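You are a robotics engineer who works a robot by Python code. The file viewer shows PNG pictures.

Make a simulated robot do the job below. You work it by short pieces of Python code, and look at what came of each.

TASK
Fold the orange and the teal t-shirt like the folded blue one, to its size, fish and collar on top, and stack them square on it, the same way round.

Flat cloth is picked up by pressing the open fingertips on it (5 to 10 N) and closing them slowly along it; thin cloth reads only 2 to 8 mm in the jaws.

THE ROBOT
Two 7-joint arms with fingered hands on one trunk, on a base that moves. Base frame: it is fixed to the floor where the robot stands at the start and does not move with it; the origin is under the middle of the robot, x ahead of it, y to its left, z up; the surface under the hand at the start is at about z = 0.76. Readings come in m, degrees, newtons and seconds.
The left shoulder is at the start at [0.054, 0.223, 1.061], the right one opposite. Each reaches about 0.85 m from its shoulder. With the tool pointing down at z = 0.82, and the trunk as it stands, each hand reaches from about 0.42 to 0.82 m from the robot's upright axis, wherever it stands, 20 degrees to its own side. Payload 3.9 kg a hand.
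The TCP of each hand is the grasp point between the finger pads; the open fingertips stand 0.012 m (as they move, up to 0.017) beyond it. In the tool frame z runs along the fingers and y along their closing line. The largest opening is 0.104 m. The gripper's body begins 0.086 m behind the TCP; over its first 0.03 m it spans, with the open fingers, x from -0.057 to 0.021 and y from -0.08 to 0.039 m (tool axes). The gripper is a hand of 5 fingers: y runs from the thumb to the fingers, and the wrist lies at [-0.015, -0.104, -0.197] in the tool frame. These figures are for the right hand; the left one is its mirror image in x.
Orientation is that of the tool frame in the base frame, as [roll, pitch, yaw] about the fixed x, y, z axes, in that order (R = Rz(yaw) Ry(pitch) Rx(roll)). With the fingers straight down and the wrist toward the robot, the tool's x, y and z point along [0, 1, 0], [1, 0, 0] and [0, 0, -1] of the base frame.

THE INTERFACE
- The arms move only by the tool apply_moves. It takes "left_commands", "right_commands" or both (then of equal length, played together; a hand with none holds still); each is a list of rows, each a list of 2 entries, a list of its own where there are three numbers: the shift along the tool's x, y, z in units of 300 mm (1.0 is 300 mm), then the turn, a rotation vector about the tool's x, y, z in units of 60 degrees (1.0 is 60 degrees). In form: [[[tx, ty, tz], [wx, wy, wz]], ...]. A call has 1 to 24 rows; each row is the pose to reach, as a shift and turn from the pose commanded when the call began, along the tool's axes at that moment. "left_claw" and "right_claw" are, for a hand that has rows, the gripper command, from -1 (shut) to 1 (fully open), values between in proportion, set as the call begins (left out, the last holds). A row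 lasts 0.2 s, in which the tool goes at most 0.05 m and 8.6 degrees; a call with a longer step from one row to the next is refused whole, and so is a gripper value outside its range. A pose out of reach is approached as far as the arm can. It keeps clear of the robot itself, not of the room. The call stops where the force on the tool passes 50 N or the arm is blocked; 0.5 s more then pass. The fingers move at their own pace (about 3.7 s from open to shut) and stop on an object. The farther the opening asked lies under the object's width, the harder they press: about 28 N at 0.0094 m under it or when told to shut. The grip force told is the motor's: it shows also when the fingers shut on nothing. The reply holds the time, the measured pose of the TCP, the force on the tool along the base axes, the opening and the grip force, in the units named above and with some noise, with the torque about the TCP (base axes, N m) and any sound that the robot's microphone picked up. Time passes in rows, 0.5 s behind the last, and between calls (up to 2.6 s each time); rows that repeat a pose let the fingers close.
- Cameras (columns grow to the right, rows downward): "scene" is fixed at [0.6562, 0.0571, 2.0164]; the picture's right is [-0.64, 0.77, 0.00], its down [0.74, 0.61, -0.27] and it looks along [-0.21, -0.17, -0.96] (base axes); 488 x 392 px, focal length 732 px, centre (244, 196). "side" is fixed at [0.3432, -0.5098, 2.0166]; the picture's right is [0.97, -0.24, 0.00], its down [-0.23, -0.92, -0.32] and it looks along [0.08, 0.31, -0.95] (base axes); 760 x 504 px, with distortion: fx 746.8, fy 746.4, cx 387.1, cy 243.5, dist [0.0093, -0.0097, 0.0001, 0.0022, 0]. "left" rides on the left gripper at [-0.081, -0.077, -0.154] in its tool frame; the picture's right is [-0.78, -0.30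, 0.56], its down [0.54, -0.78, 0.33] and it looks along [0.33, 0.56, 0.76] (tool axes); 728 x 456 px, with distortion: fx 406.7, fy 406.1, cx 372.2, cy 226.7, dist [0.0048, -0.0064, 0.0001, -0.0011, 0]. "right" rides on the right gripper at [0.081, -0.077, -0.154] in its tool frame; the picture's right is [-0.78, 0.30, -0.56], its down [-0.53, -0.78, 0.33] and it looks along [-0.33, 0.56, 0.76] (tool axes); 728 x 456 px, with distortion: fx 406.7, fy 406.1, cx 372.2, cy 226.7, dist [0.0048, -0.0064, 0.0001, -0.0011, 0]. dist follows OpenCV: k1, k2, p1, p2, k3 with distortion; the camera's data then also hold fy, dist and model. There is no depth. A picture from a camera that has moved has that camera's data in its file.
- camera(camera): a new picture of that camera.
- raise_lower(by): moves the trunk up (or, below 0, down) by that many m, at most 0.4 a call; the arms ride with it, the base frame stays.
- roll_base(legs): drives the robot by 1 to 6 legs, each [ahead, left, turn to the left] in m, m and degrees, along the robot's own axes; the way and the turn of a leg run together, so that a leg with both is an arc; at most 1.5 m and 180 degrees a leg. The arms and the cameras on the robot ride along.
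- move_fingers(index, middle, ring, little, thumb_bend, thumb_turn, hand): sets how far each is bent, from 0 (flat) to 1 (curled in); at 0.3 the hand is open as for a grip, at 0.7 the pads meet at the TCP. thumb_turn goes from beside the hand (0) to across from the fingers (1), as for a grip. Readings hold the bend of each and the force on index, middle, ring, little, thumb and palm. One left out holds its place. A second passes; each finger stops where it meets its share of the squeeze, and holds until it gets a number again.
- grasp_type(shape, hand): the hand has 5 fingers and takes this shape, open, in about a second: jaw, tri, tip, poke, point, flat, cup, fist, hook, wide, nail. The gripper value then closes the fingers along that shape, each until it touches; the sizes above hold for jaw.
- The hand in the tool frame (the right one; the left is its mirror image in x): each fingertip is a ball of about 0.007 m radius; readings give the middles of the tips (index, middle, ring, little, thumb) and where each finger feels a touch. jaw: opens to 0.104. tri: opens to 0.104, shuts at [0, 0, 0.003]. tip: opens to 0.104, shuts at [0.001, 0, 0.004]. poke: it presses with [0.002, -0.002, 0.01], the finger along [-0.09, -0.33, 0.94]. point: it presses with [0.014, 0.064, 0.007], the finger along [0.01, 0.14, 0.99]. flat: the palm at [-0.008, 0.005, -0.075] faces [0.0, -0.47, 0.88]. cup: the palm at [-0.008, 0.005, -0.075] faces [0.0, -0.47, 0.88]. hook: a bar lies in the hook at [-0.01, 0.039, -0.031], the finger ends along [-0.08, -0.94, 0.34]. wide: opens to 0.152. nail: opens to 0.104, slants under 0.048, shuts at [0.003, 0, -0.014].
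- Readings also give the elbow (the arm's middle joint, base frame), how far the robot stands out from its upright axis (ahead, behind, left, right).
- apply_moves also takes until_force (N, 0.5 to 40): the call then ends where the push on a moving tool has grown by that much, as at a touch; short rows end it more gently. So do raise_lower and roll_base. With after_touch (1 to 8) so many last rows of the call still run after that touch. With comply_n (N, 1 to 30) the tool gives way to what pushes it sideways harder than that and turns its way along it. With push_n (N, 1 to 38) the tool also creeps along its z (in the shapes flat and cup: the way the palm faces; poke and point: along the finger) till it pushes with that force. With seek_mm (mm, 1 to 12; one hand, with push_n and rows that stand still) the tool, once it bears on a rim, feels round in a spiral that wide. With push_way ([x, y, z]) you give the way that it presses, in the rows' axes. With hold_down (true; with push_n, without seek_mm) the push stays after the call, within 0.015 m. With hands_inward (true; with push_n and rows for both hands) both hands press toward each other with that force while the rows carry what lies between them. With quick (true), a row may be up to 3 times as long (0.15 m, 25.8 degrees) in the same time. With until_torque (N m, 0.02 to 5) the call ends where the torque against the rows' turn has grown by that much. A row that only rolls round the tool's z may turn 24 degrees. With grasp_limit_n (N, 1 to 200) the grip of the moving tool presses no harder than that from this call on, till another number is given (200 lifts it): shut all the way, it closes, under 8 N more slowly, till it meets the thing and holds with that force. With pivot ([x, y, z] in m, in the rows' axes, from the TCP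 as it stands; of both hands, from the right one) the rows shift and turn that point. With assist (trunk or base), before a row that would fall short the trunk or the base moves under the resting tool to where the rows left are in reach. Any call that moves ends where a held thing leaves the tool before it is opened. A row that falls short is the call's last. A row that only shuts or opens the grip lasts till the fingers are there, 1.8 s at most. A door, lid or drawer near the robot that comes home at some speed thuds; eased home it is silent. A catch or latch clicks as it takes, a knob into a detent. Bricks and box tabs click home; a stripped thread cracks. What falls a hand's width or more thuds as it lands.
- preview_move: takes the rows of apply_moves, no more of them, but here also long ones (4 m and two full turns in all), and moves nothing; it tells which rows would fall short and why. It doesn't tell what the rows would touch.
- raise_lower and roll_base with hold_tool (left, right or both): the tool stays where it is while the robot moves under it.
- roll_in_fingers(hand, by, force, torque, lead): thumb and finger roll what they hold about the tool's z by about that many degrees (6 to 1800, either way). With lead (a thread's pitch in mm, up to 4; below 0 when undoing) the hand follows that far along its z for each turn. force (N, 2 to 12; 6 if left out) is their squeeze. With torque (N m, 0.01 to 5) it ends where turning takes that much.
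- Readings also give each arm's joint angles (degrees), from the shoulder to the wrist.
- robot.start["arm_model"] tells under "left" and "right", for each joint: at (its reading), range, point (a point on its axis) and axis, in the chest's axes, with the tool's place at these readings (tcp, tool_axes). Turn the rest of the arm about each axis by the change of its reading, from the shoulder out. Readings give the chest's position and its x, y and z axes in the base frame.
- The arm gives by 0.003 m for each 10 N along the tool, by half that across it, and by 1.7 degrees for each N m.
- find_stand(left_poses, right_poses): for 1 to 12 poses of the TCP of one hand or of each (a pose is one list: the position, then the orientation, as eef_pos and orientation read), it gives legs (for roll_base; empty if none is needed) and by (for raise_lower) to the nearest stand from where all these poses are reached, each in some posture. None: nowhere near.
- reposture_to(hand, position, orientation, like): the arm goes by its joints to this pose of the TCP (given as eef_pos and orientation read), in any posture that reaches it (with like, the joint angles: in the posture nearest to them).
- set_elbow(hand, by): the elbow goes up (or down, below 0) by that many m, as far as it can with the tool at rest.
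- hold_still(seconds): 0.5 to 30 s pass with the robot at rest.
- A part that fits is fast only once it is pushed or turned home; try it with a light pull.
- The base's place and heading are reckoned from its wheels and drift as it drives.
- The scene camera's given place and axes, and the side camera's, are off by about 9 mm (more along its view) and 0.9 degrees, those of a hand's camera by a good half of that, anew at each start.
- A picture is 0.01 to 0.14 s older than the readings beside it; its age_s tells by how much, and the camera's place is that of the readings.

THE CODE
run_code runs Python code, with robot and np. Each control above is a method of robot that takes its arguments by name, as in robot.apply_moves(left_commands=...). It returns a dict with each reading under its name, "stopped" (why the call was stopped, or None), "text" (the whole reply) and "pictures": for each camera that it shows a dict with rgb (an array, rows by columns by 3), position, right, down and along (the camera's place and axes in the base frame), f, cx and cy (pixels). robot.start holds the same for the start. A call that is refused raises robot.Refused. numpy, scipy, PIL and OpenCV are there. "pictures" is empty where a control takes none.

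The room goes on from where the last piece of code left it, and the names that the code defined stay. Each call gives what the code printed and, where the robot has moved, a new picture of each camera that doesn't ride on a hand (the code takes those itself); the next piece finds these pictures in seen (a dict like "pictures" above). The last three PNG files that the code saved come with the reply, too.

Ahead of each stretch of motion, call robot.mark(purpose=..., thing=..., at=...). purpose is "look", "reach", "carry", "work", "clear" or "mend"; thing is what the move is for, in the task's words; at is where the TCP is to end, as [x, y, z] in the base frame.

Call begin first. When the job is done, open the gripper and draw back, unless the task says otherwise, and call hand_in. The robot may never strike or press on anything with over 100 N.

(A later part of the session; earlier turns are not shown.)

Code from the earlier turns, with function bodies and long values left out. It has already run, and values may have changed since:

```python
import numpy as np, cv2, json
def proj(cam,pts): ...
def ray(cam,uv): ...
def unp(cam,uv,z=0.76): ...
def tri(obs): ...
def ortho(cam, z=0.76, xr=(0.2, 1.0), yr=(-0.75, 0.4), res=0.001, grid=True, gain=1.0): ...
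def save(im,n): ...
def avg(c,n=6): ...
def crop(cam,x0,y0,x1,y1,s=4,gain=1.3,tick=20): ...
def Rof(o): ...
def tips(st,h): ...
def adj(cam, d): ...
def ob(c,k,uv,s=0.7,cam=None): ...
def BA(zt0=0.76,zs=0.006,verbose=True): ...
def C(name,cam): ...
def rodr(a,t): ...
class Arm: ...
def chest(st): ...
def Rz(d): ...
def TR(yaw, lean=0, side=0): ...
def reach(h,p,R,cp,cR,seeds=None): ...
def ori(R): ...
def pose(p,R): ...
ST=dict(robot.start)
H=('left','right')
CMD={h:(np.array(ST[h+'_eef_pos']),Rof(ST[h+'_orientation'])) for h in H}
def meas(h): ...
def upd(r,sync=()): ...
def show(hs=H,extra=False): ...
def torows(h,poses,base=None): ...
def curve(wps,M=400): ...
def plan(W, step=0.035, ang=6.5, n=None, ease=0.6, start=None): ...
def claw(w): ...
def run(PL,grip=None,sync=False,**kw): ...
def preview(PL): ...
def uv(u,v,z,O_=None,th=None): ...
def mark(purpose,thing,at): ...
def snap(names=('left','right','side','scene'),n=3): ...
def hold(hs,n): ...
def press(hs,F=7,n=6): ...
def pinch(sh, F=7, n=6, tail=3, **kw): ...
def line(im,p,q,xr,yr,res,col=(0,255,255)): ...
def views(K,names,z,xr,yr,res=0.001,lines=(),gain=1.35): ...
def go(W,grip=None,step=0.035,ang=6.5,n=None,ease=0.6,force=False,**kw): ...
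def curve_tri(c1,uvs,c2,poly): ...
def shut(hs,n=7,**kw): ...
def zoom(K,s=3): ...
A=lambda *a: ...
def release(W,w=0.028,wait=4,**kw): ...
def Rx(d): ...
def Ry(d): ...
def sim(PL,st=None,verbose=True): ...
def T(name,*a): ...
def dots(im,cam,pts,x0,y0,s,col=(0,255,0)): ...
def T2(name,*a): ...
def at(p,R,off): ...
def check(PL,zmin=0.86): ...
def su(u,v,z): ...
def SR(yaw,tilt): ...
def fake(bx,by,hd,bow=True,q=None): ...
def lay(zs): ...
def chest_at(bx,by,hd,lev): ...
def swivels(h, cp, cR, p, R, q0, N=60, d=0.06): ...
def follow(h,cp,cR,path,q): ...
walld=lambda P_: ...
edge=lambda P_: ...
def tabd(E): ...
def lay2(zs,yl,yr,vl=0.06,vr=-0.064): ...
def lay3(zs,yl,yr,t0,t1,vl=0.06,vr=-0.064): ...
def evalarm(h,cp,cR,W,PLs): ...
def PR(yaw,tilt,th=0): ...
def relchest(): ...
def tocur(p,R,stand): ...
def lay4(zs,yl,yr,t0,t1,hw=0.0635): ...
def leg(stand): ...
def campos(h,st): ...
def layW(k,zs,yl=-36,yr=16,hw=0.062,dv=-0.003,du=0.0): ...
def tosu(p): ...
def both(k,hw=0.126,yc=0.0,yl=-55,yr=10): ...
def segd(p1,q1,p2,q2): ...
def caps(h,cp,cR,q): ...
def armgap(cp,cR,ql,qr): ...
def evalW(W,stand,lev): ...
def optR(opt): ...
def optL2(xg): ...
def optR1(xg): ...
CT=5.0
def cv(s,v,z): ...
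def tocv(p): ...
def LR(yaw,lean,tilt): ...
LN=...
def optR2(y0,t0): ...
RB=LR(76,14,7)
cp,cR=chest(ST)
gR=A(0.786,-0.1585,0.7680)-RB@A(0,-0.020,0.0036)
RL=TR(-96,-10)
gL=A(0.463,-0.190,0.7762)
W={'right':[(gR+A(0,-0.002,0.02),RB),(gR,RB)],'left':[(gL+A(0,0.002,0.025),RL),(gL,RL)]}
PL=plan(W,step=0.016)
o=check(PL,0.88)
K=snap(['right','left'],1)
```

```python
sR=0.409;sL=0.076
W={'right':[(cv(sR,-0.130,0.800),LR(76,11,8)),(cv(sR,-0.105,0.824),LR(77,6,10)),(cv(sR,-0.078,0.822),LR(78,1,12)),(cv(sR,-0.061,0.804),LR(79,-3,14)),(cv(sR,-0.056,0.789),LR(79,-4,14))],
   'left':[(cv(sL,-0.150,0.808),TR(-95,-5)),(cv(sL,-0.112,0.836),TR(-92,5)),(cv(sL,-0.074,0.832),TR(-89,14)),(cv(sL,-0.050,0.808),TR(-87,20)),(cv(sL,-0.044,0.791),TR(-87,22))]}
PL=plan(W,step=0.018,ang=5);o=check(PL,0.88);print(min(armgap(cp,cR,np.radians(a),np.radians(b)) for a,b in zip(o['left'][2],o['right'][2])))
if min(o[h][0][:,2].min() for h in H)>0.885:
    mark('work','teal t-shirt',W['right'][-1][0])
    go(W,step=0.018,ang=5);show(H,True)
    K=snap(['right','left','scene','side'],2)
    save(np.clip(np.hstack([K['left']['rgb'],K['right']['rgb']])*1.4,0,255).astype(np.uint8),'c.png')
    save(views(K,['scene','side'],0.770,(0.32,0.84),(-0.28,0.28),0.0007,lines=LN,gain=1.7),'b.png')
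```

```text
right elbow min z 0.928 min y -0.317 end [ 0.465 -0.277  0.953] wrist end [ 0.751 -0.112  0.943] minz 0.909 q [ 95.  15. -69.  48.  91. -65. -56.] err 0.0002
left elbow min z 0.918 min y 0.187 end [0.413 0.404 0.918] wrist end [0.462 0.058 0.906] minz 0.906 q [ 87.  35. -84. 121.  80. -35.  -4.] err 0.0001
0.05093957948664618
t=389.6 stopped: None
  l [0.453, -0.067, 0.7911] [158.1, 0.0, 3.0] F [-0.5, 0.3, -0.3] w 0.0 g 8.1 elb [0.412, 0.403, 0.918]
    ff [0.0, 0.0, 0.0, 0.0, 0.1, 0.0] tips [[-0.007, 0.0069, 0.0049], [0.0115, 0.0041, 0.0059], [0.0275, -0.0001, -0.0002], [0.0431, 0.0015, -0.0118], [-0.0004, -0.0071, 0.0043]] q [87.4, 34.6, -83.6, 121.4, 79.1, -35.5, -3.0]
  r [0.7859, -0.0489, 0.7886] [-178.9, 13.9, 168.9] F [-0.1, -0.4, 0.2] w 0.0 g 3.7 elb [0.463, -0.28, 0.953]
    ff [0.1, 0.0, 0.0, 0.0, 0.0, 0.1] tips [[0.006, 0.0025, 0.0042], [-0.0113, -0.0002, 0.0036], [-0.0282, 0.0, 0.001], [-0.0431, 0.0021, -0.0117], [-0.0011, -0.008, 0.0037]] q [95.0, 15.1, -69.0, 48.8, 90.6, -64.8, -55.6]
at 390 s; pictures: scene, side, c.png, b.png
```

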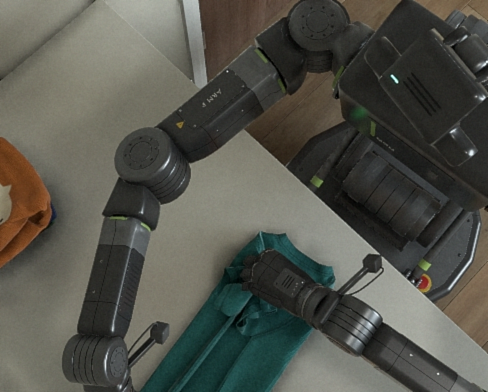

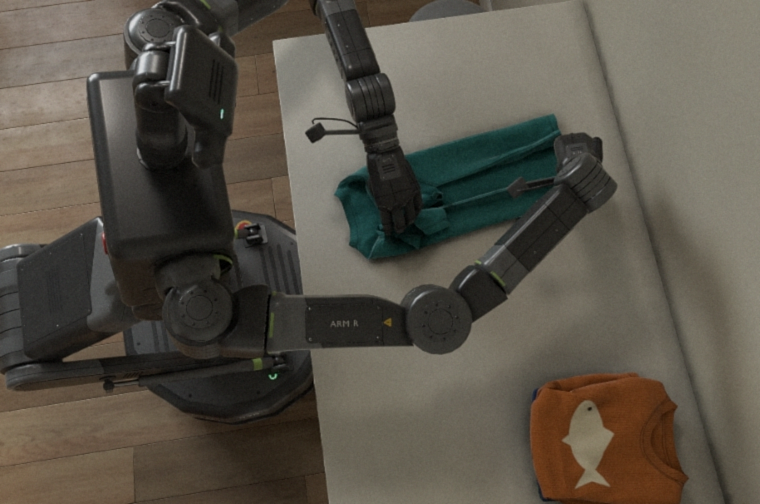

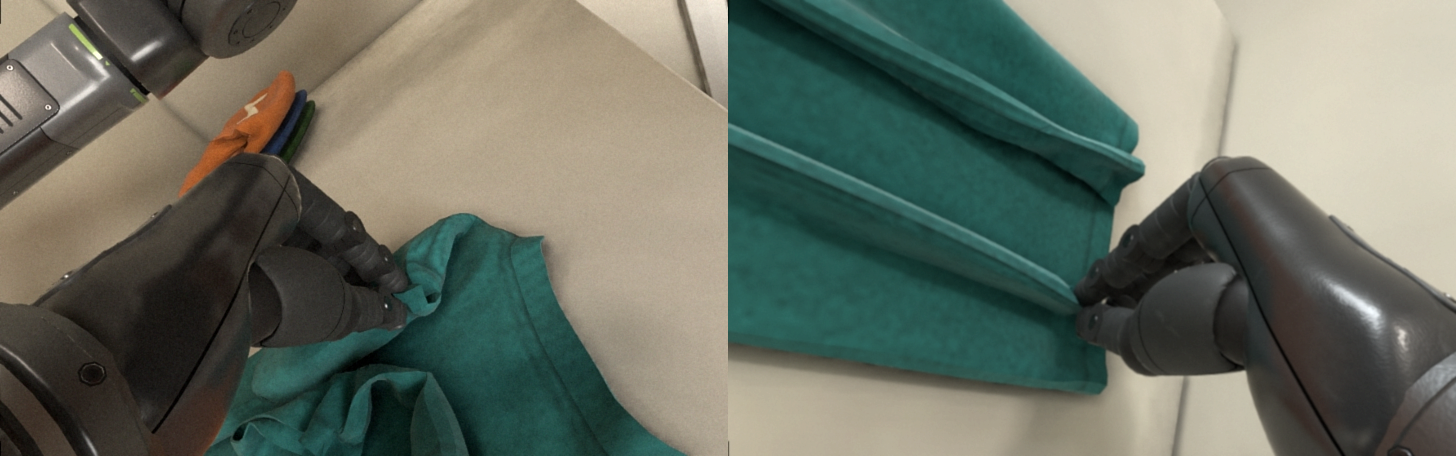

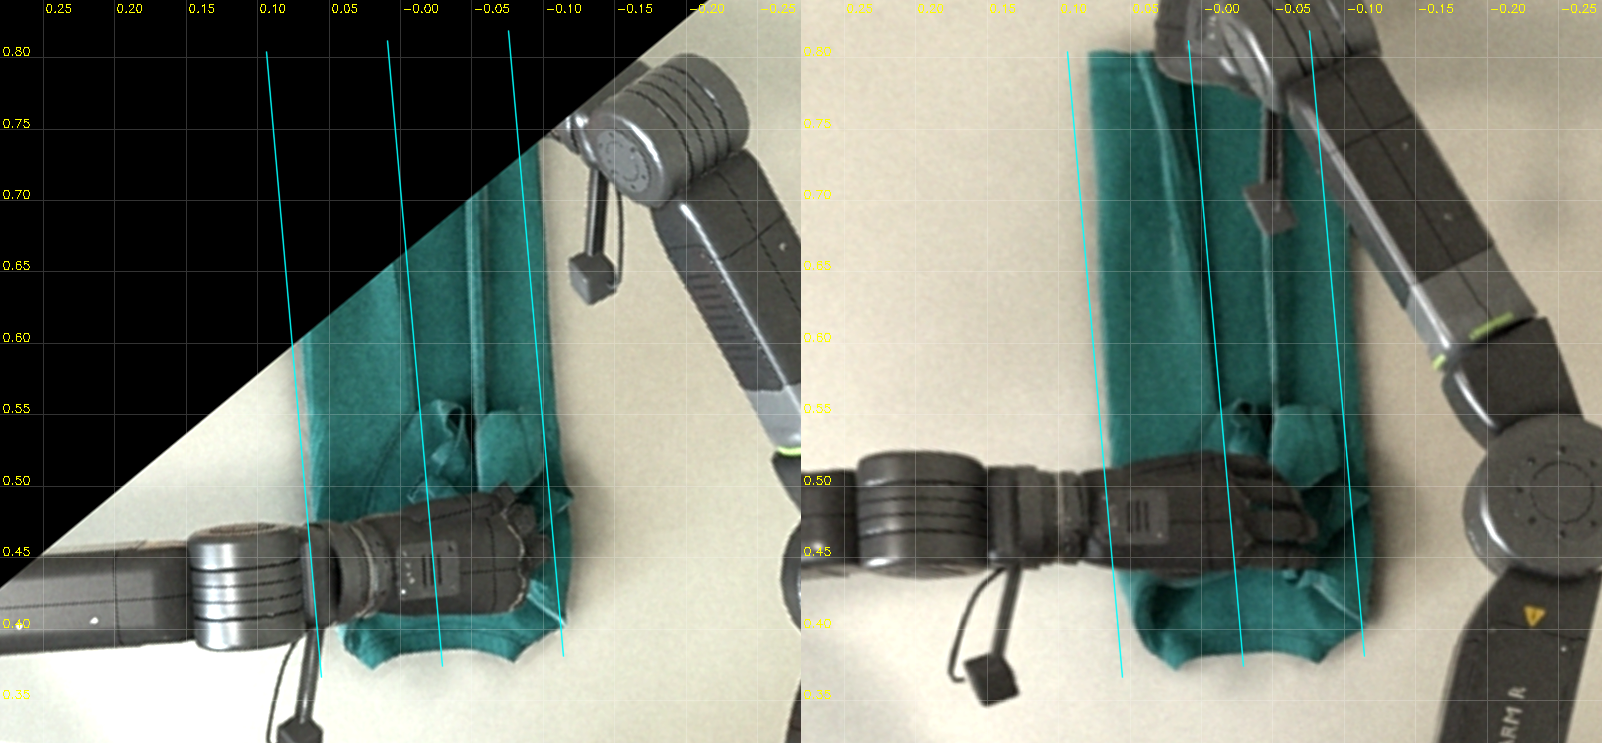

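```python
W={'right':[(cv(sR+0.001,-0.044,0.800),LR(79,-5,14)),(cv(sR+0.001,-0.031,0.788),LR(79,-8,15))],
   'left':[(cv(sL,-0.032,0.803),TR(-87,23)),(cv(sL,-0.019,0.796),TR(-87,25))]}
PL=plan(W,step=0.012,ang=5);o=check(PL,0.88)
mark('work','teal t-shirt',W['right'][-1][0])
go(W,step=0.012,ang=5);show(H,True)
K=snap(['right','left','scene','side'],2)
save(np.clip(np.hstack([K['left']['rgb'],K['right']['rgb']])*1.4,0,255).astype(np.uint8),'c.png')
save(views(K,['scene','side'],0.770,(0.34,0.84),(-0.18,0.14),0.0005,lines=LN,gain=1.9),'b.png')
```

```text
right elbow min z 0.957 min y -0.274 end [ 0.47  -0.254  0.961] wrist end [ 0.748 -0.076  0.946] minz 0.946 q [ 97.  11. -72.  47.  87. -65. -51.] err 0.0001
left elbow min z 0.915 min y 0.408 end [0.393 0.433 0.915] wrist end [0.459 0.088 0.905] minz 0.905 q [ 86.  41. -83. 124.  85. -32. -10.] err 0.0002
t=390.9 stopped: None
  l [0.4508, -0.0417, 0.7954] [155.0, 0.1, 3.0] F [-0.2, 0.1, -0.2] w 0.0 g 7.9 elb [0.39, 0.432, 0.915]
    ff [0.0, 0.0, 0.0, 0.0, 0.1, 0.0] tips [[-0.007, 0.0069, 0.0049], [0.0115, 0.0041, 0.0059], [0.0275, -0.0001, -0.0002], [0.0431, 0.0015, -0.0118], [-0.0004, -0.0071, 0.0043]] q [85.2, 40.7, -82.0, 124.0, 84.6, -32.6, -10.2]
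  r [0.7851, -0.0243, 0.7873] [-174.6, 14.9, 168.9] F [-0.4, -0.6, 0.6] w 0.0 g 3.7 elb [0.468, -0.255, 0.961]
    ff [0.1, 0.0, 0.1, 0.1, 0.0, 0.0] tips [[0.006, 0.0025, 0.0042], [-0.0113, -0.0002, 0.0036], [-0.0282, 0.0, 0.001], [-0.0431, 0.0021, -0.0117], [-0.0011, -0.008, 0.0037]] q [96.6, 10.9, -71.6, 47.2, 86.4, -65.0, -51.0]
at 391 s; pictures: scene, side, c.png, b.png
```

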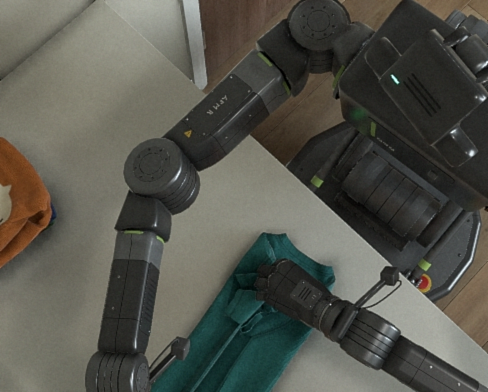

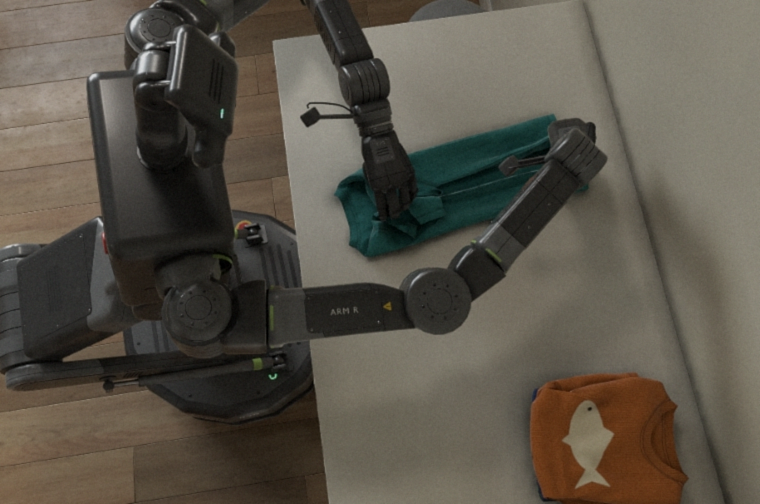

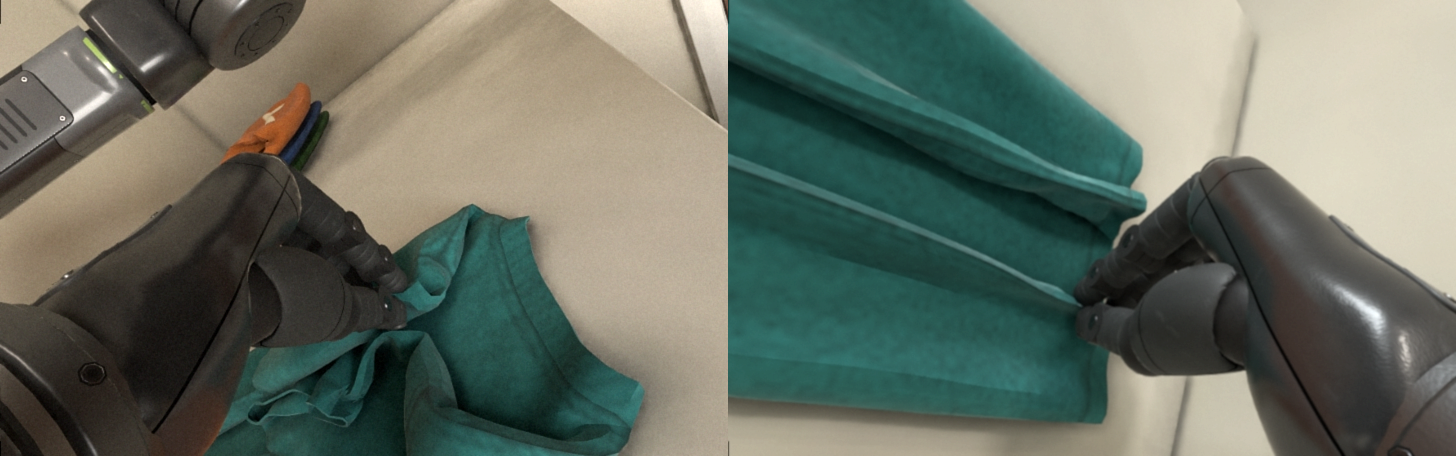

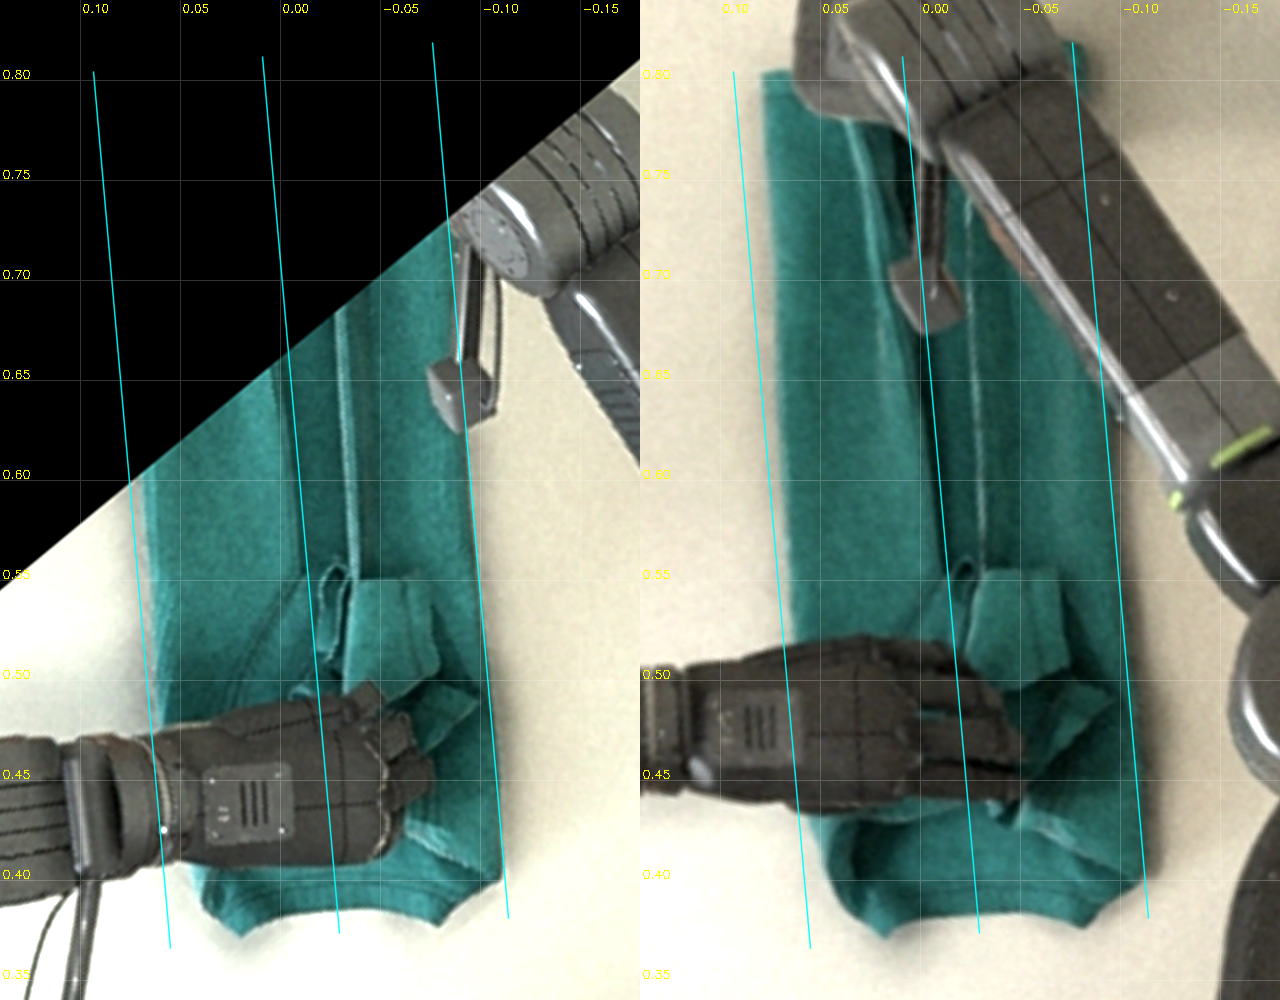

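```python
W={'right':[(cv(sR+0.001,-0.015,0.797),LR(79,-7,15)),(cv(sR,-0.002,0.825),LR(76,-3,13)),(cv(sR-0.005,-0.035,0.865),LR(55,0,8))],
   'left':[(cv(sL,-0.014,0.812),TR(-87,24)),(cv(sL+0.005,0.005,0.85),TR(-84,18)),(cv(sL+0.06,0.06,0.885),TR(-68,8))]}
PL=plan(W,step=0.025,ang=6);o=check(PL,0.88)
mark('clear','teal t-shirt',W['right'][-1][0])
release(W,w={'right':0.027,'left':0.027},wait=5,step=0.025);show(H,True)
K=snap(['right','left','scene','side'],2)
save(np.clip(np.hstack([K['left']['rgb'],K['right']['rgb']])*1.4,0,255).astype(np.uint8),'c.png')
save(views(K,['scene','side'],0.770,(0.34,0.84),(-0.18,0.14),0.0005,lines=LN,gain=1.9),'b.png')
def hemW(yl,yr,t0,t1,s1=0.045):
    k=[(0.415,0.776,t0),(0.36,0.90,t0-5),(0.22,0.965,(t0+t1)/2),(0.09,0.90,t1),(s1,0.805,t1)]
    return {'left':[(cv(s,0.05,z),PR(yl,t,CT)) for s,z,t in k],'right':[(cv(s,-0.07,z),PR(yr,t,CT)) for s,z,t in k]}
for yl,yr,t0,t1 in[(-36,28,0,-30),(-36,28,0,-15),(-45,35,0,-25),(-55,50,0,-30),(-75,70,8,-35)]:
    print(yl,yr,t0,t1,evalW(hemW(yl,yr,t0,t1),tuple(ST['robot x, y, heading']),'now'),'|',evalW(hemW(yl,yr,t0+8,t1),(0.0,0.01,0),'now'))
```

```text
right elbow min z 0.961 min y -0.294 end [ 0.464 -0.294  0.983] wrist end [ 0.73  -0.096  1.013] minz 0.949 q [100.  18. -70.  59.  83. -63. -19.] err 0.0002
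left elbow min z 0.919 min y 0.433 end [0.387 0.455 1.006] wrist end [0.483 0.133 1.027] minz 0.913 q [106.  45. -78. 123.  90. -56.  12.] err 0.0001
t=395.0 stopped: None
  l [0.5039, 0.0428, 0.8849] [172.1, 0.1, 22.1] F [-0.6, 0.4, 0.1] w 0.0264 g 0.1 elb [0.384, 0.455, 1.009]
    ff [0.0, 0.0, 0.0, 0.1, 0.0, 0.1] tips [[-0.0065, 0.0211, 0.0034], [0.0105, 0.02, 0.0041], [0.0282, 0.0211, -0.0003], [0.0422, 0.0227, -0.0119], [0.0005, -0.0221, 0.0022]] q [106.0, 45.8, -77.7, 123.0, 90.3, -56.5, 11.7]
  r [0.7792, -0.029, 0.8645] [175.2, 6.9, 144.6] F [0.0, -0.2, 0.3] w 0.0273 g 0.0 elb [0.462, -0.298, 0.984]
    ff [0.0, 0.0, 0.1, 0.0, 0.0, 0.0] tips [[0.0062, 0.0197, 0.0045], [-0.0104, 0.0206, 0.0033], [-0.0277, 0.0214, -0.0004], [-0.0426, 0.0237, -0.0121], [-0.0005, -0.0225, 0.0026]] q [100.6, 18.4, -70.3, 60.3, 82.8, -62.3, -17.8]
-36 28 0 -30 errL 0.000 errR 0.000 gap 0.020 ez 0.97 0.97 q4 59..125 57..127 | errL 0.000 errR 0.000 gap 0.020 ez 0.97 0.96 q4 41..113 36..114
-36 28 0 -15 errL 0.000 errR 0.000 gap 0.020 ez 0.97 0.97 q4 59..135 57..139 | errL 0.000 errR 0.000 gap 0.020 ez 0.97 0.96 q4 41..123 36..126
-45 35 0 -25 errL 0.000 errR 0.000 gap 0.051 ez 0.97 0.97 q4 55..128 53..130 | errL 0.000 errR 0.000 gap 0.051 ez 0.97 0.97 q4 35..115 30..116
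-55 50 0 -30 errL 0.000 errR 0.000 gap 0.052 ez 0.97 0.97 q4 49..123 42..122 | errL 0.000 errR 0.189 gap 0.052 ez 0.97 0.98 q4 24..109 5..7
-75 70 8 -35 errL 0.000 errR 0.000 gap 0.041 ez 0.95 0.97 q4 47..114 38..112 | errL 0.000 errR 0.156 gap 0.041 ez 0.94 0.96 q4 14..100 5..10
at 395 s; pictures: scene, side, c.png, b.png
```

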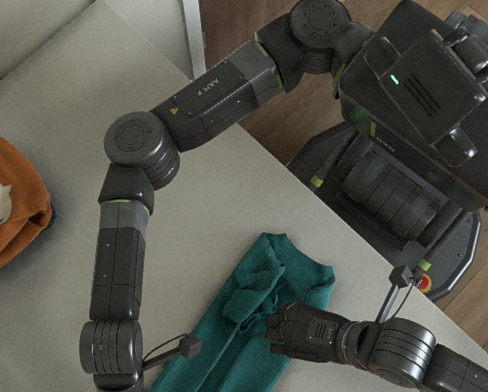

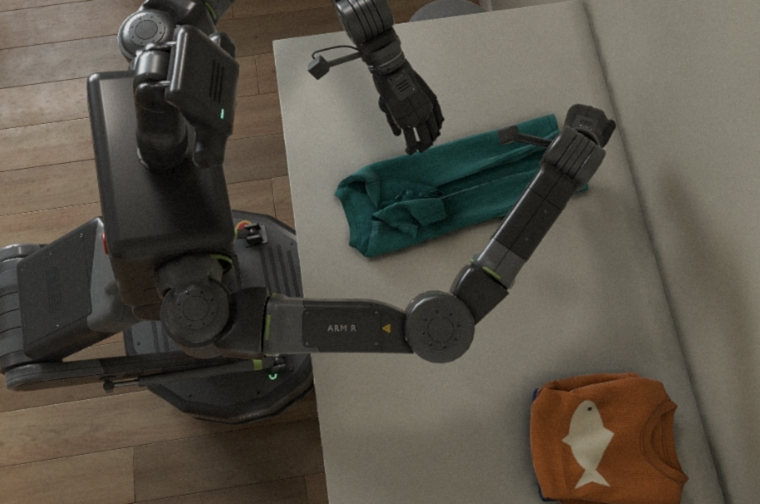

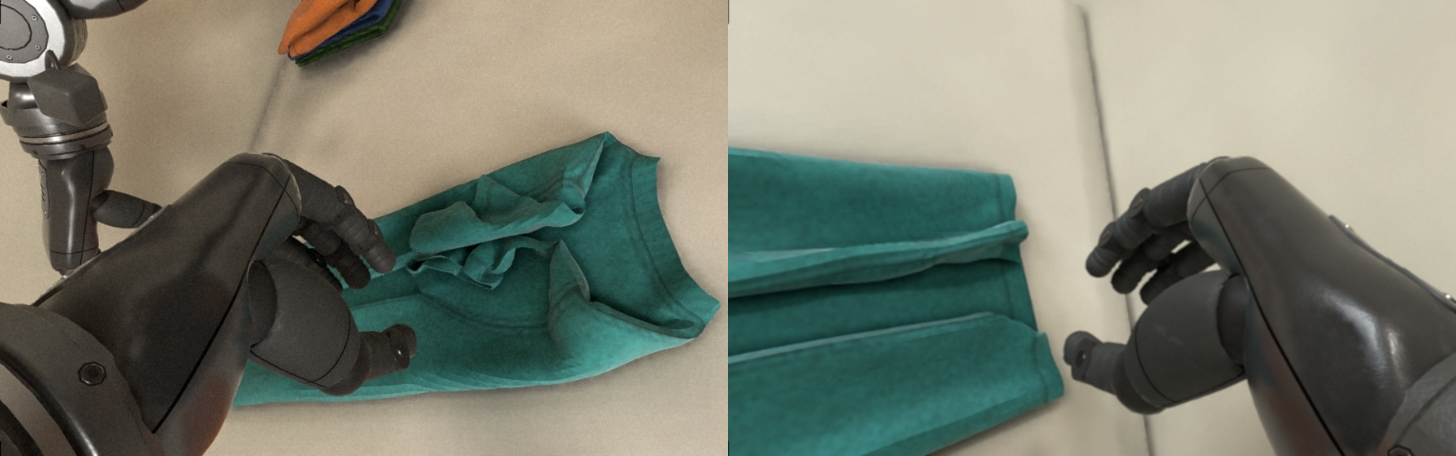

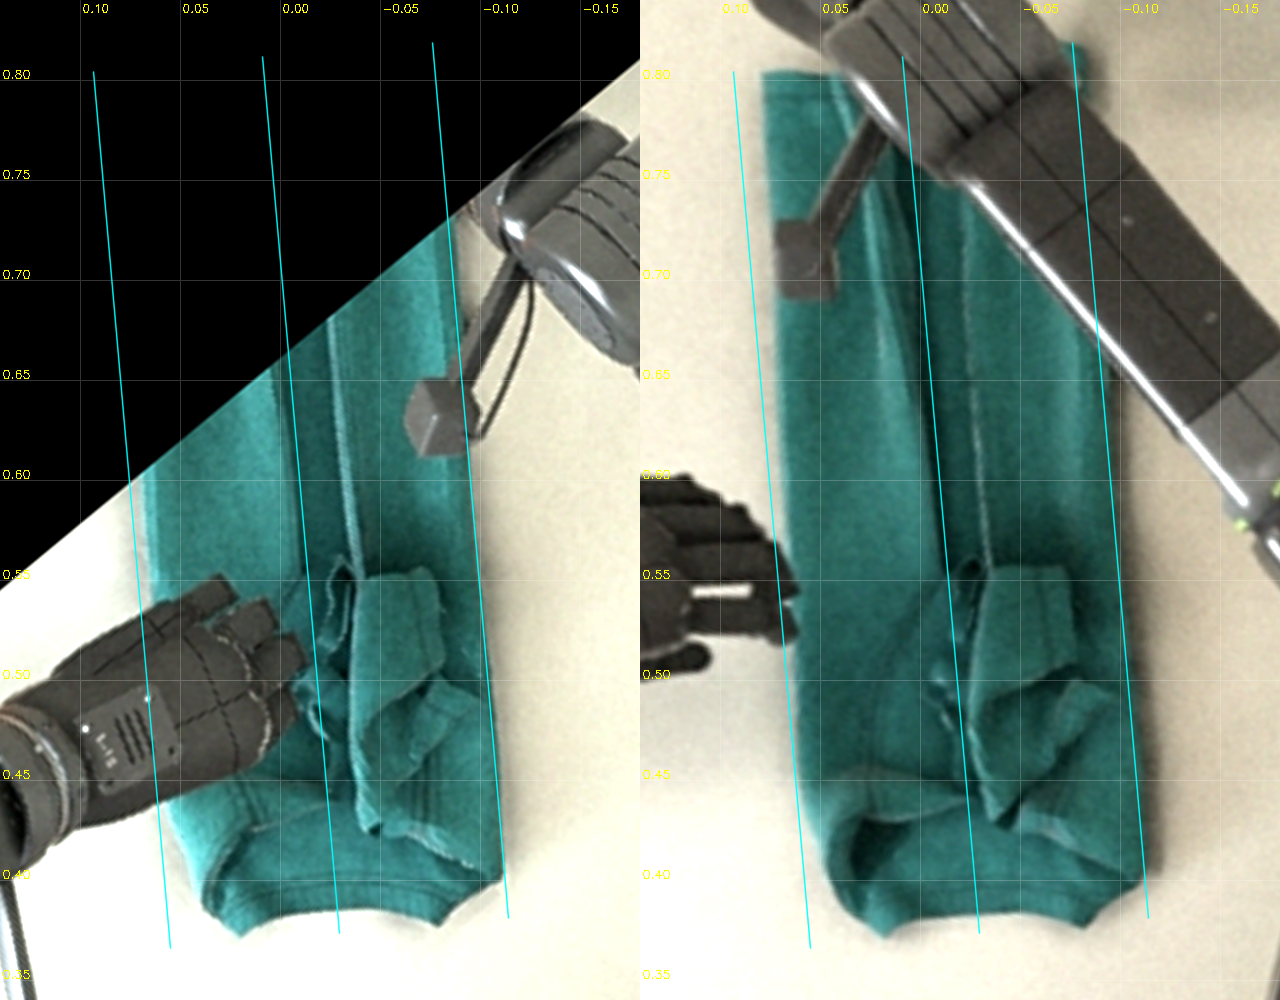

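```python
RLh=PR(-36,0,CT);RRh=PR(28,0,CT)
W={'left':[(A(0.64,0.075,0.885),TR(-50,4)),(cv(0.405,0.052,0.85),PR(-38,2,CT)),(cv(0.412,0.049,0.825),RLh)],
   'right':[(cv(0.408,-0.055,0.86),LR(44,0,4)),(cv(0.412,-0.068,0.845),PR(30,1,CT)),(cv(0.414,-0.068,0.825),RRh)]}
PL=plan(W,step=0.035);o=check(PL,0.88);print(np.round([armgap(cp,cR,np.radians(a),np.radians(b)) for a,b in zip(o['left'][2],o['right'][2])],2))
mark('reach','teal t-shirt',W['right'][-1][0])
go(W,step=0.035);show(H,True)
K=snap(['right','left','side'],3)
save(np.clip(np.hstack([K['left']['rgb'],K['right']['rgb']])*1.4,0,255).astype(np.uint8),'c.png')
save(views(K,['left','right'],0.770,(0.70,0.85),(-0.11,0.10),0.0003,lines=LN,gain=1.9),'b.png')
```

```text
left elbow min z 1.002 min y 0.313 end [0.463 0.313 1.002] wrist end [0.726 0.105 0.978] minz 0.978 q [105.  17. -86.  60.  80. -58.  14.] err 0.0001
right elbow min z 0.977 min y -0.302 end [ 0.463 -0.297  0.977] wrist end [ 0.74  -0.113  0.978] minz 0.978 q [100.  19. -74.  57.  76. -63.   5.] err 0.0002
[0.1  0.1  0.09 0.09 0.08 0.08 0.08 0.08 0.06 0.04 0.02 0.02]
t=398.1 stopped: None
  l [0.7788, 0.0549, 0.8243] [-180.0, -0.1, 59.0] F [-0.3, 0.4, 0.1] w 0.0264 g 0.0 elb [0.46, 0.314, 1.005]
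    ff [0.0, 0.0, 0.0, 0.0, 0.0, 0.0] tips [[-0.0065, 0.0211, 0.0034], [0.0105, 0.02, 0.0041], [0.0282, 0.0211, -0.0003], [0.0422, 0.0227, -0.0119], [0.0005, -0.0221, 0.0022]] q [105.1, 17.7, -86.7, 61.4, 80.1, -57.6, 14.8]
  r [0.7918, -0.0614, 0.8249] [179.8, 0.0, 123.0] F [-0.2, -0.5, 0.2] w 0.0273 g 0.1 elb [0.461, -0.3, 0.979]
    ff [0.0, 0.0, 0.1, 0.0, 0.0, 0.0] tips [[0.0062, 0.0197, 0.0045], [-0.0104, 0.0206, 0.0033], [-0.0277, 0.0214, -0.0004], [-0.0426, 0.0237, -0.0121], [-0.0005, -0.0225, 0.0026]] q [99.7, 18.9, -74.9, 58.2, 75.6, -62.2, 5.6]
at 398 s; pictures: scene, side, c.png, b.png
```

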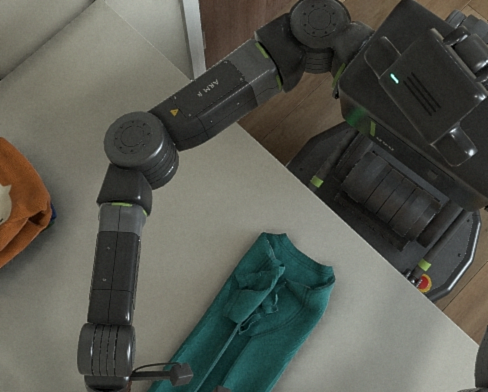

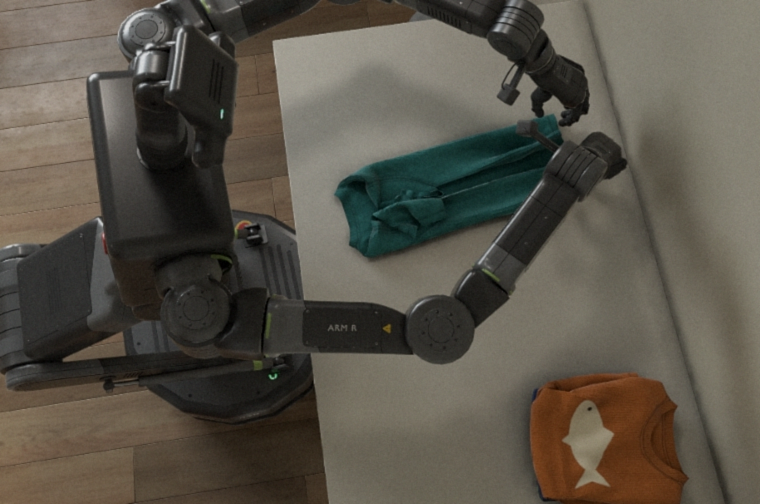

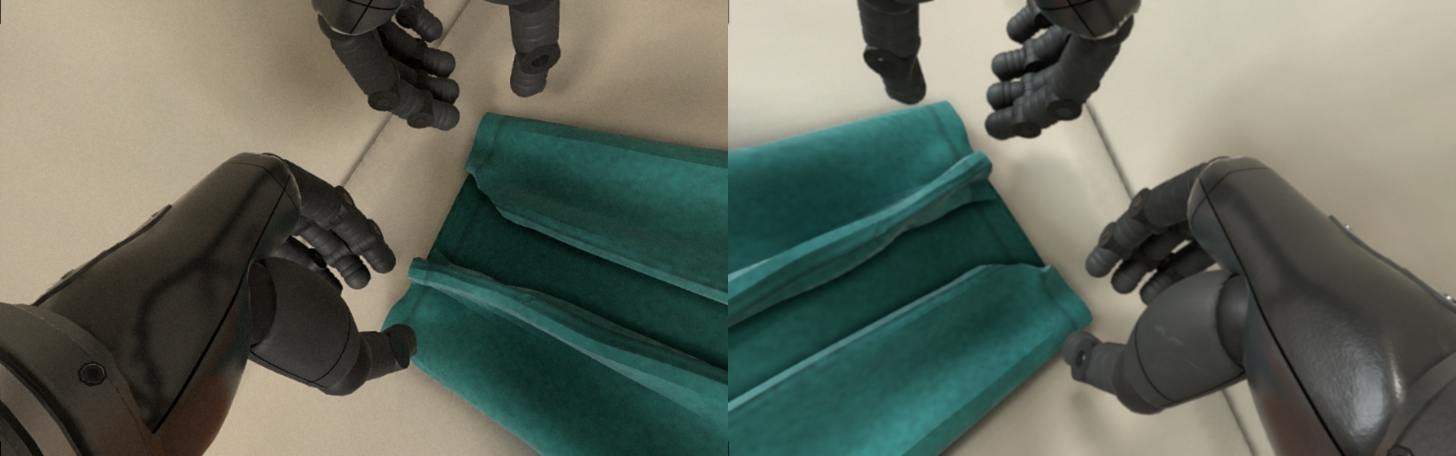

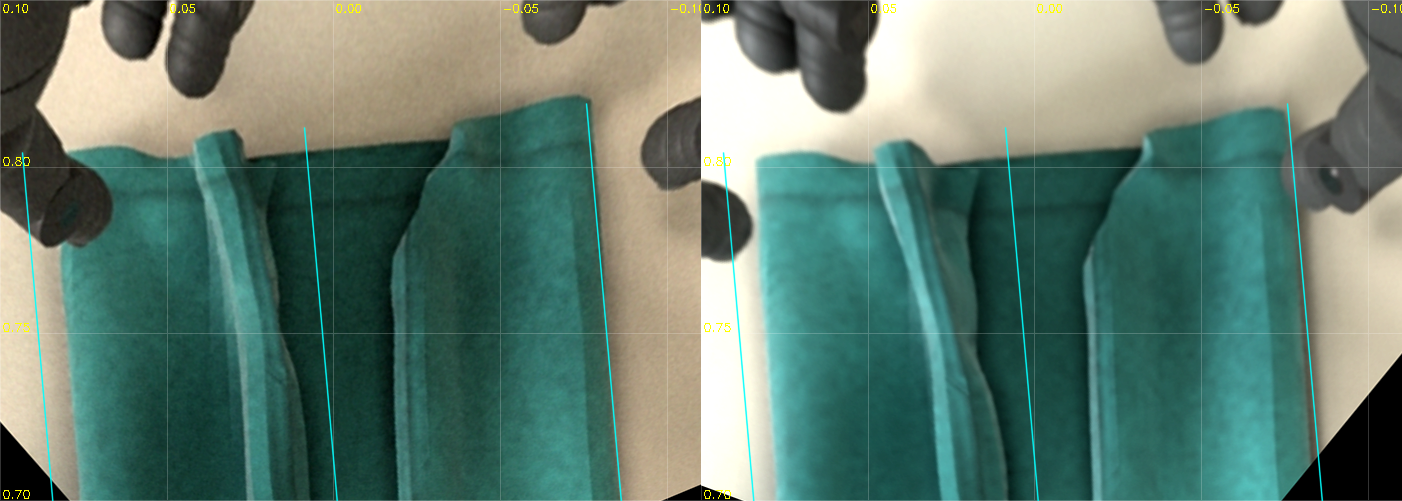

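```python
RLh=PR(-37,0,CT);RRh=PR(29,0,CT);gL=A(0.7775,0.0585,0.7785);gR=A(0.7865,-0.0525,0.7785)
W={'left':[(gL+A(0,0,0.02),RLh),(gL,RLh)],'right':[(gR+A(0,0,0.02),RRh),(gR,RRh)]}
mark('reach','teal t-shirt',gR)
go(W,step=0.016);press(H,6,4);show(H,True)
K=snap(['right','left'],1);i1=np.hstack([K['left']['rgb'],K['right']['rgb']])
save(np.clip(i1*1.5,0,255).astype(np.uint8),'c.png')
```

```text
t=400.4 stopped: None
  l [0.7775, 0.0579, 0.7766] [179.8, -0.1, 58.0] F [0.3, 1.1, 4.4] w 0.0266 g 0.0 elb [0.459, 0.318, 0.978]
    ff [0.0, 0.0, 0.1, 0.0, 0.0, 0.1] tips [[-0.0061, 0.0199, 0.0043], [0.0105, 0.02, 0.0041], [0.0282, 0.0211, -0.0003], [0.0422, 0.0227, -0.0119], [0.0005, -0.0221, 0.0022]] q [100.2, 18.4, -87.0, 61.8, 77.5, -53.4, 13.9]
  r [0.7863, -0.052, 0.7754] [179.7, -0.1, 123.8] F [-0.3, 0.0, 5.5] w 0.0274 g 0.1 elb [0.458, -0.299, 0.951]
    ff [0.1, 0.0, 0.1, 0.0, 0.0, 0.1] tips [[0.0062, 0.0197, 0.0045], [-0.0104, 0.0206, 0.0033], [-0.0277, 0.0214, -0.0004], [-0.0426, 0.0237, -0.0121], [-0.0005, -0.0225, 0.0026]] q [94.7, 18.7, -75.5, 59.2, 72.8, -58.0, 6.2]
at 400 s; pictures: scene, side, c.png
```

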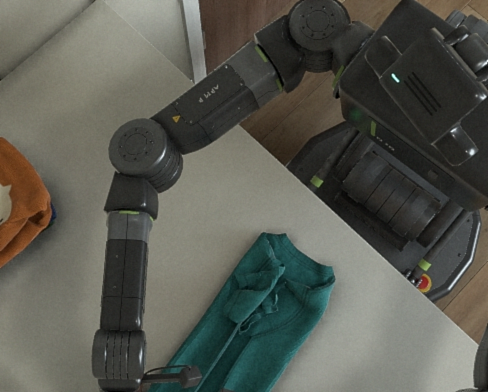

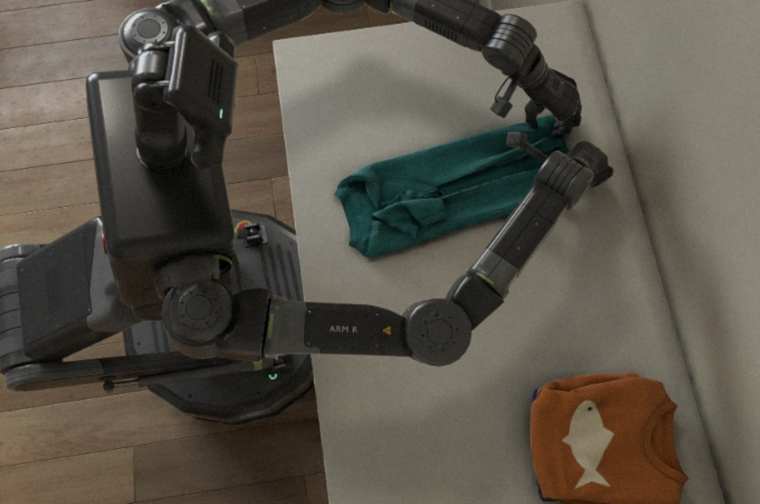

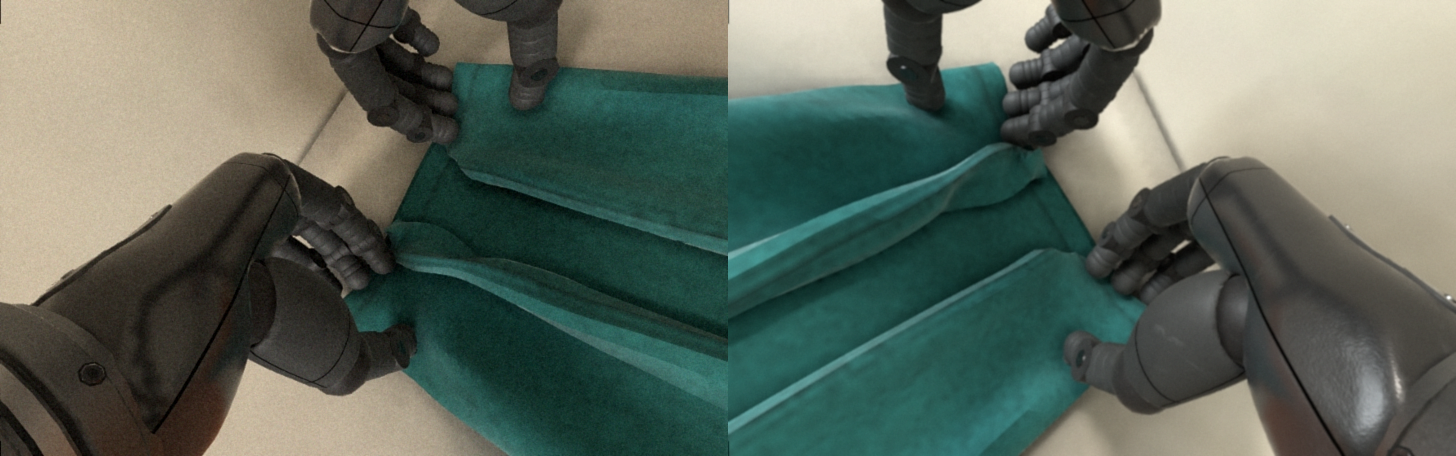

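```python
CMD['left']=(meas('left')[0],RLh);CMD['right']=(meas('right')[0],RRh)
mark('work','teal t-shirt',gR)
pinch({'left':-0.004,'right':-0.004},F=6,n=6,tail=2,grasp_limit_n=8);show(H,True)
vL=tocv(meas('left')[0])[0];vR=tocv(meas('right')[0])[0];print(vL,vR)
gaps=[ST[h+'_fingertips'][0][1]-ST[h+'_fingertips'][4][1] for h in H];print(gaps)
def hemK(k):
    return {'left':[(cv(s,vL[1]+dv,z),PR(-37-e,t,CT)) for s,dv,z,t,e in k],'right':[(cv(s+0.002,vR[1]+dv,z),PR(29+e,t,CT)) for s,dv,z,t,e in k]}
if min(gaps)>0.0105:
    go(hemK([(0.404,0,0.80,2,0),(0.385,0.001,0.85,6,1)]),step=0.02)
K=snap(['right','left'],1);show(H,True)
save(np.clip(np.hstack([K['left']['rgb'],K['right']['rgb']])*1.5,0,255).astype(np.uint8),'c.png')
```

```text
t=404.1 stopped: None
  l [0.7745, 0.0586, 0.7753] [179.7, -0.1, 57.9] F [1.2, -1.0, 5.8] w 0.0 g 8.4 elb [0.458, 0.321, 0.9769]
    ff [0.1, 0.0, 0.0, 0.0, 0.1, 0.0] tips [[-0.0068, 0.0003, 0.0041], [0.0108, 0.0021, 0.005], [0.0278, 0.0007, -0.0002], [0.043, 0.0027, -0.0125], [-0.0001, -0.0071, 0.0043]] q [100.0, 18.9, -87.0, 63.0, 77.0, -53.4, 14.5]
  r [0.7837, -0.053, 0.7767] [179.5, -0.1, 123.9] F [0.9, 1.7, 5.9] w 0.0 g 7.7 elb [0.457, -0.302, 0.951]
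    ff [0.1, 0.1, 0.0, 0.0, 0.1, 0.0] tips [[0.0063, 0.0057, 0.005], [-0.0117, 0.0041, 0.0064], [-0.028, -0.0004, -0.0001], [-0.0419, 0.0022, -0.0121], [-0.0003, -0.0094, 0.0034]] q [94.6, 19.4, -75.4, 60.6, 72.4, -58.1, 6.8]
[0.407 0.053 0.775] [ 0.407 -0.059  0.777]
[0.0074, 0.0151]
t=404.1 stopped: None
  l [0.7745, 0.0586, 0.7753] [179.7, -0.1, 57.9] F [1.2, -1.0, 5.8] w 0.0 g 8.4 elb [0.458, 0.321, 0.9769]
    ff [0.1, 0.0, 0.0, 0.0, 0.1, 0.0] tips [[-0.0068, 0.0003, 0.0041], [0.0108, 0.0021, 0.005], [0.0278, 0.0007, -0.0002], [0.043, 0.0027, -0.0125], [-0.0001, -0.0071, 0.0043]] q [100.0, 18.9, -87.0, 63.0, 77.0, -53.4, 14.5]
  r [0.7837, -0.053, 0.7767] [179.5, -0.1, 123.9] F [0.9, 1.7, 5.9] w 0.0 g 7.7 elb [0.457, -0.302, 0.951]
    ff [0.1, 0.1, 0.0, 0.0, 0.1, 0.0] tips [[0.0063, 0.0057, 0.005], [-0.0117, 0.0041, 0.0064], [-0.028, -0.0004, -0.0001], [-0.0419, 0.0022, -0.0121], [-0.0003, -0.0094, 0.0034]] q [94.6, 19.4, -75.4, 60.6, 72.4, -58.1, 6.8]
at 404 s; pictures: scene, side, c.png
```

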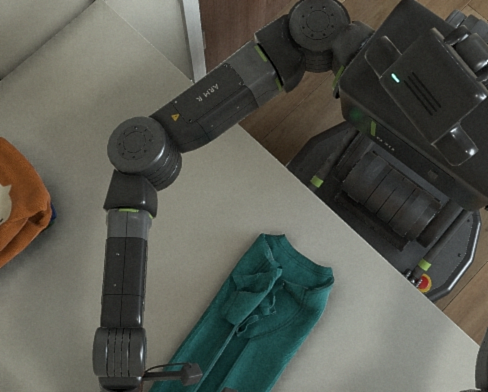

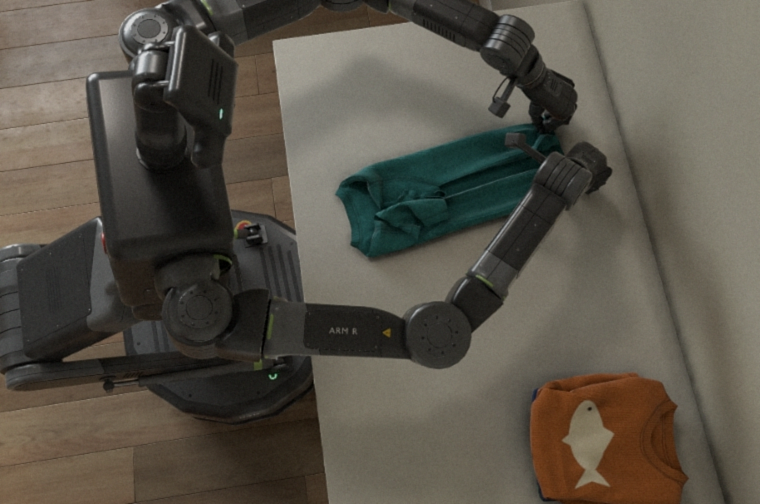

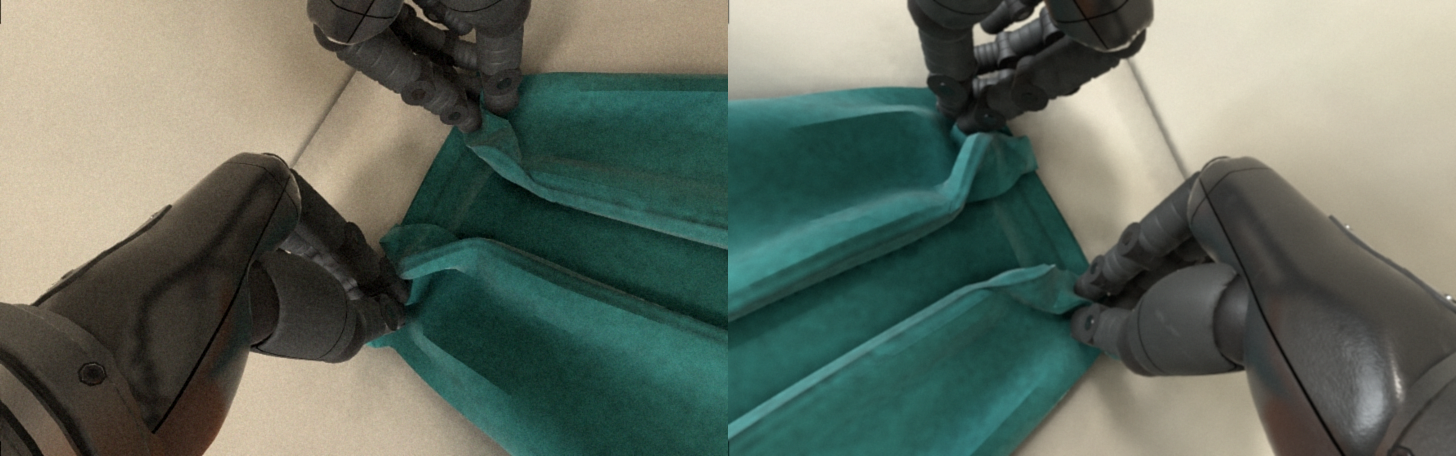

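```python
p=CMD['left'][0];mark('mend','teal t-shirt',p+A(0,0,0.028))
go({'left':[(p+A(0,0,0.028),RLh)]},n=3,ease=0.3);show(['left'],True)
K=snap(['right','left'],2)
save(np.hstack([crop(K['left'],320,200,560,420,s=3,gain=2.2),crop(K['right'],130,30,370,250,s=3,gain=1.8)]),'a.png')
```

```text
t=405.6 stopped: None
  l [0.7737, 0.0602, 0.7998] [-179.9, -0.1, 58.0] F [-0.1, 0.3, 0.1] w 0.0 g 7.9 elb [0.458, 0.323, 0.988]
    ff [0.0, 0.0, 0.0, 0.0, 0.0, 0.0] tips [[-0.0068, 0.0003, 0.0041], [0.0108, 0.0021, 0.005], [0.0278, 0.0007, -0.0002], [0.043, 0.0027, -0.0125], [-0.0001, -0.0071, 0.0043]] q [102.0, 19.1, -85.6, 63.4, 78.0, -56.3, 14.2]
at 406 s; pictures: scene, side, a.png
```

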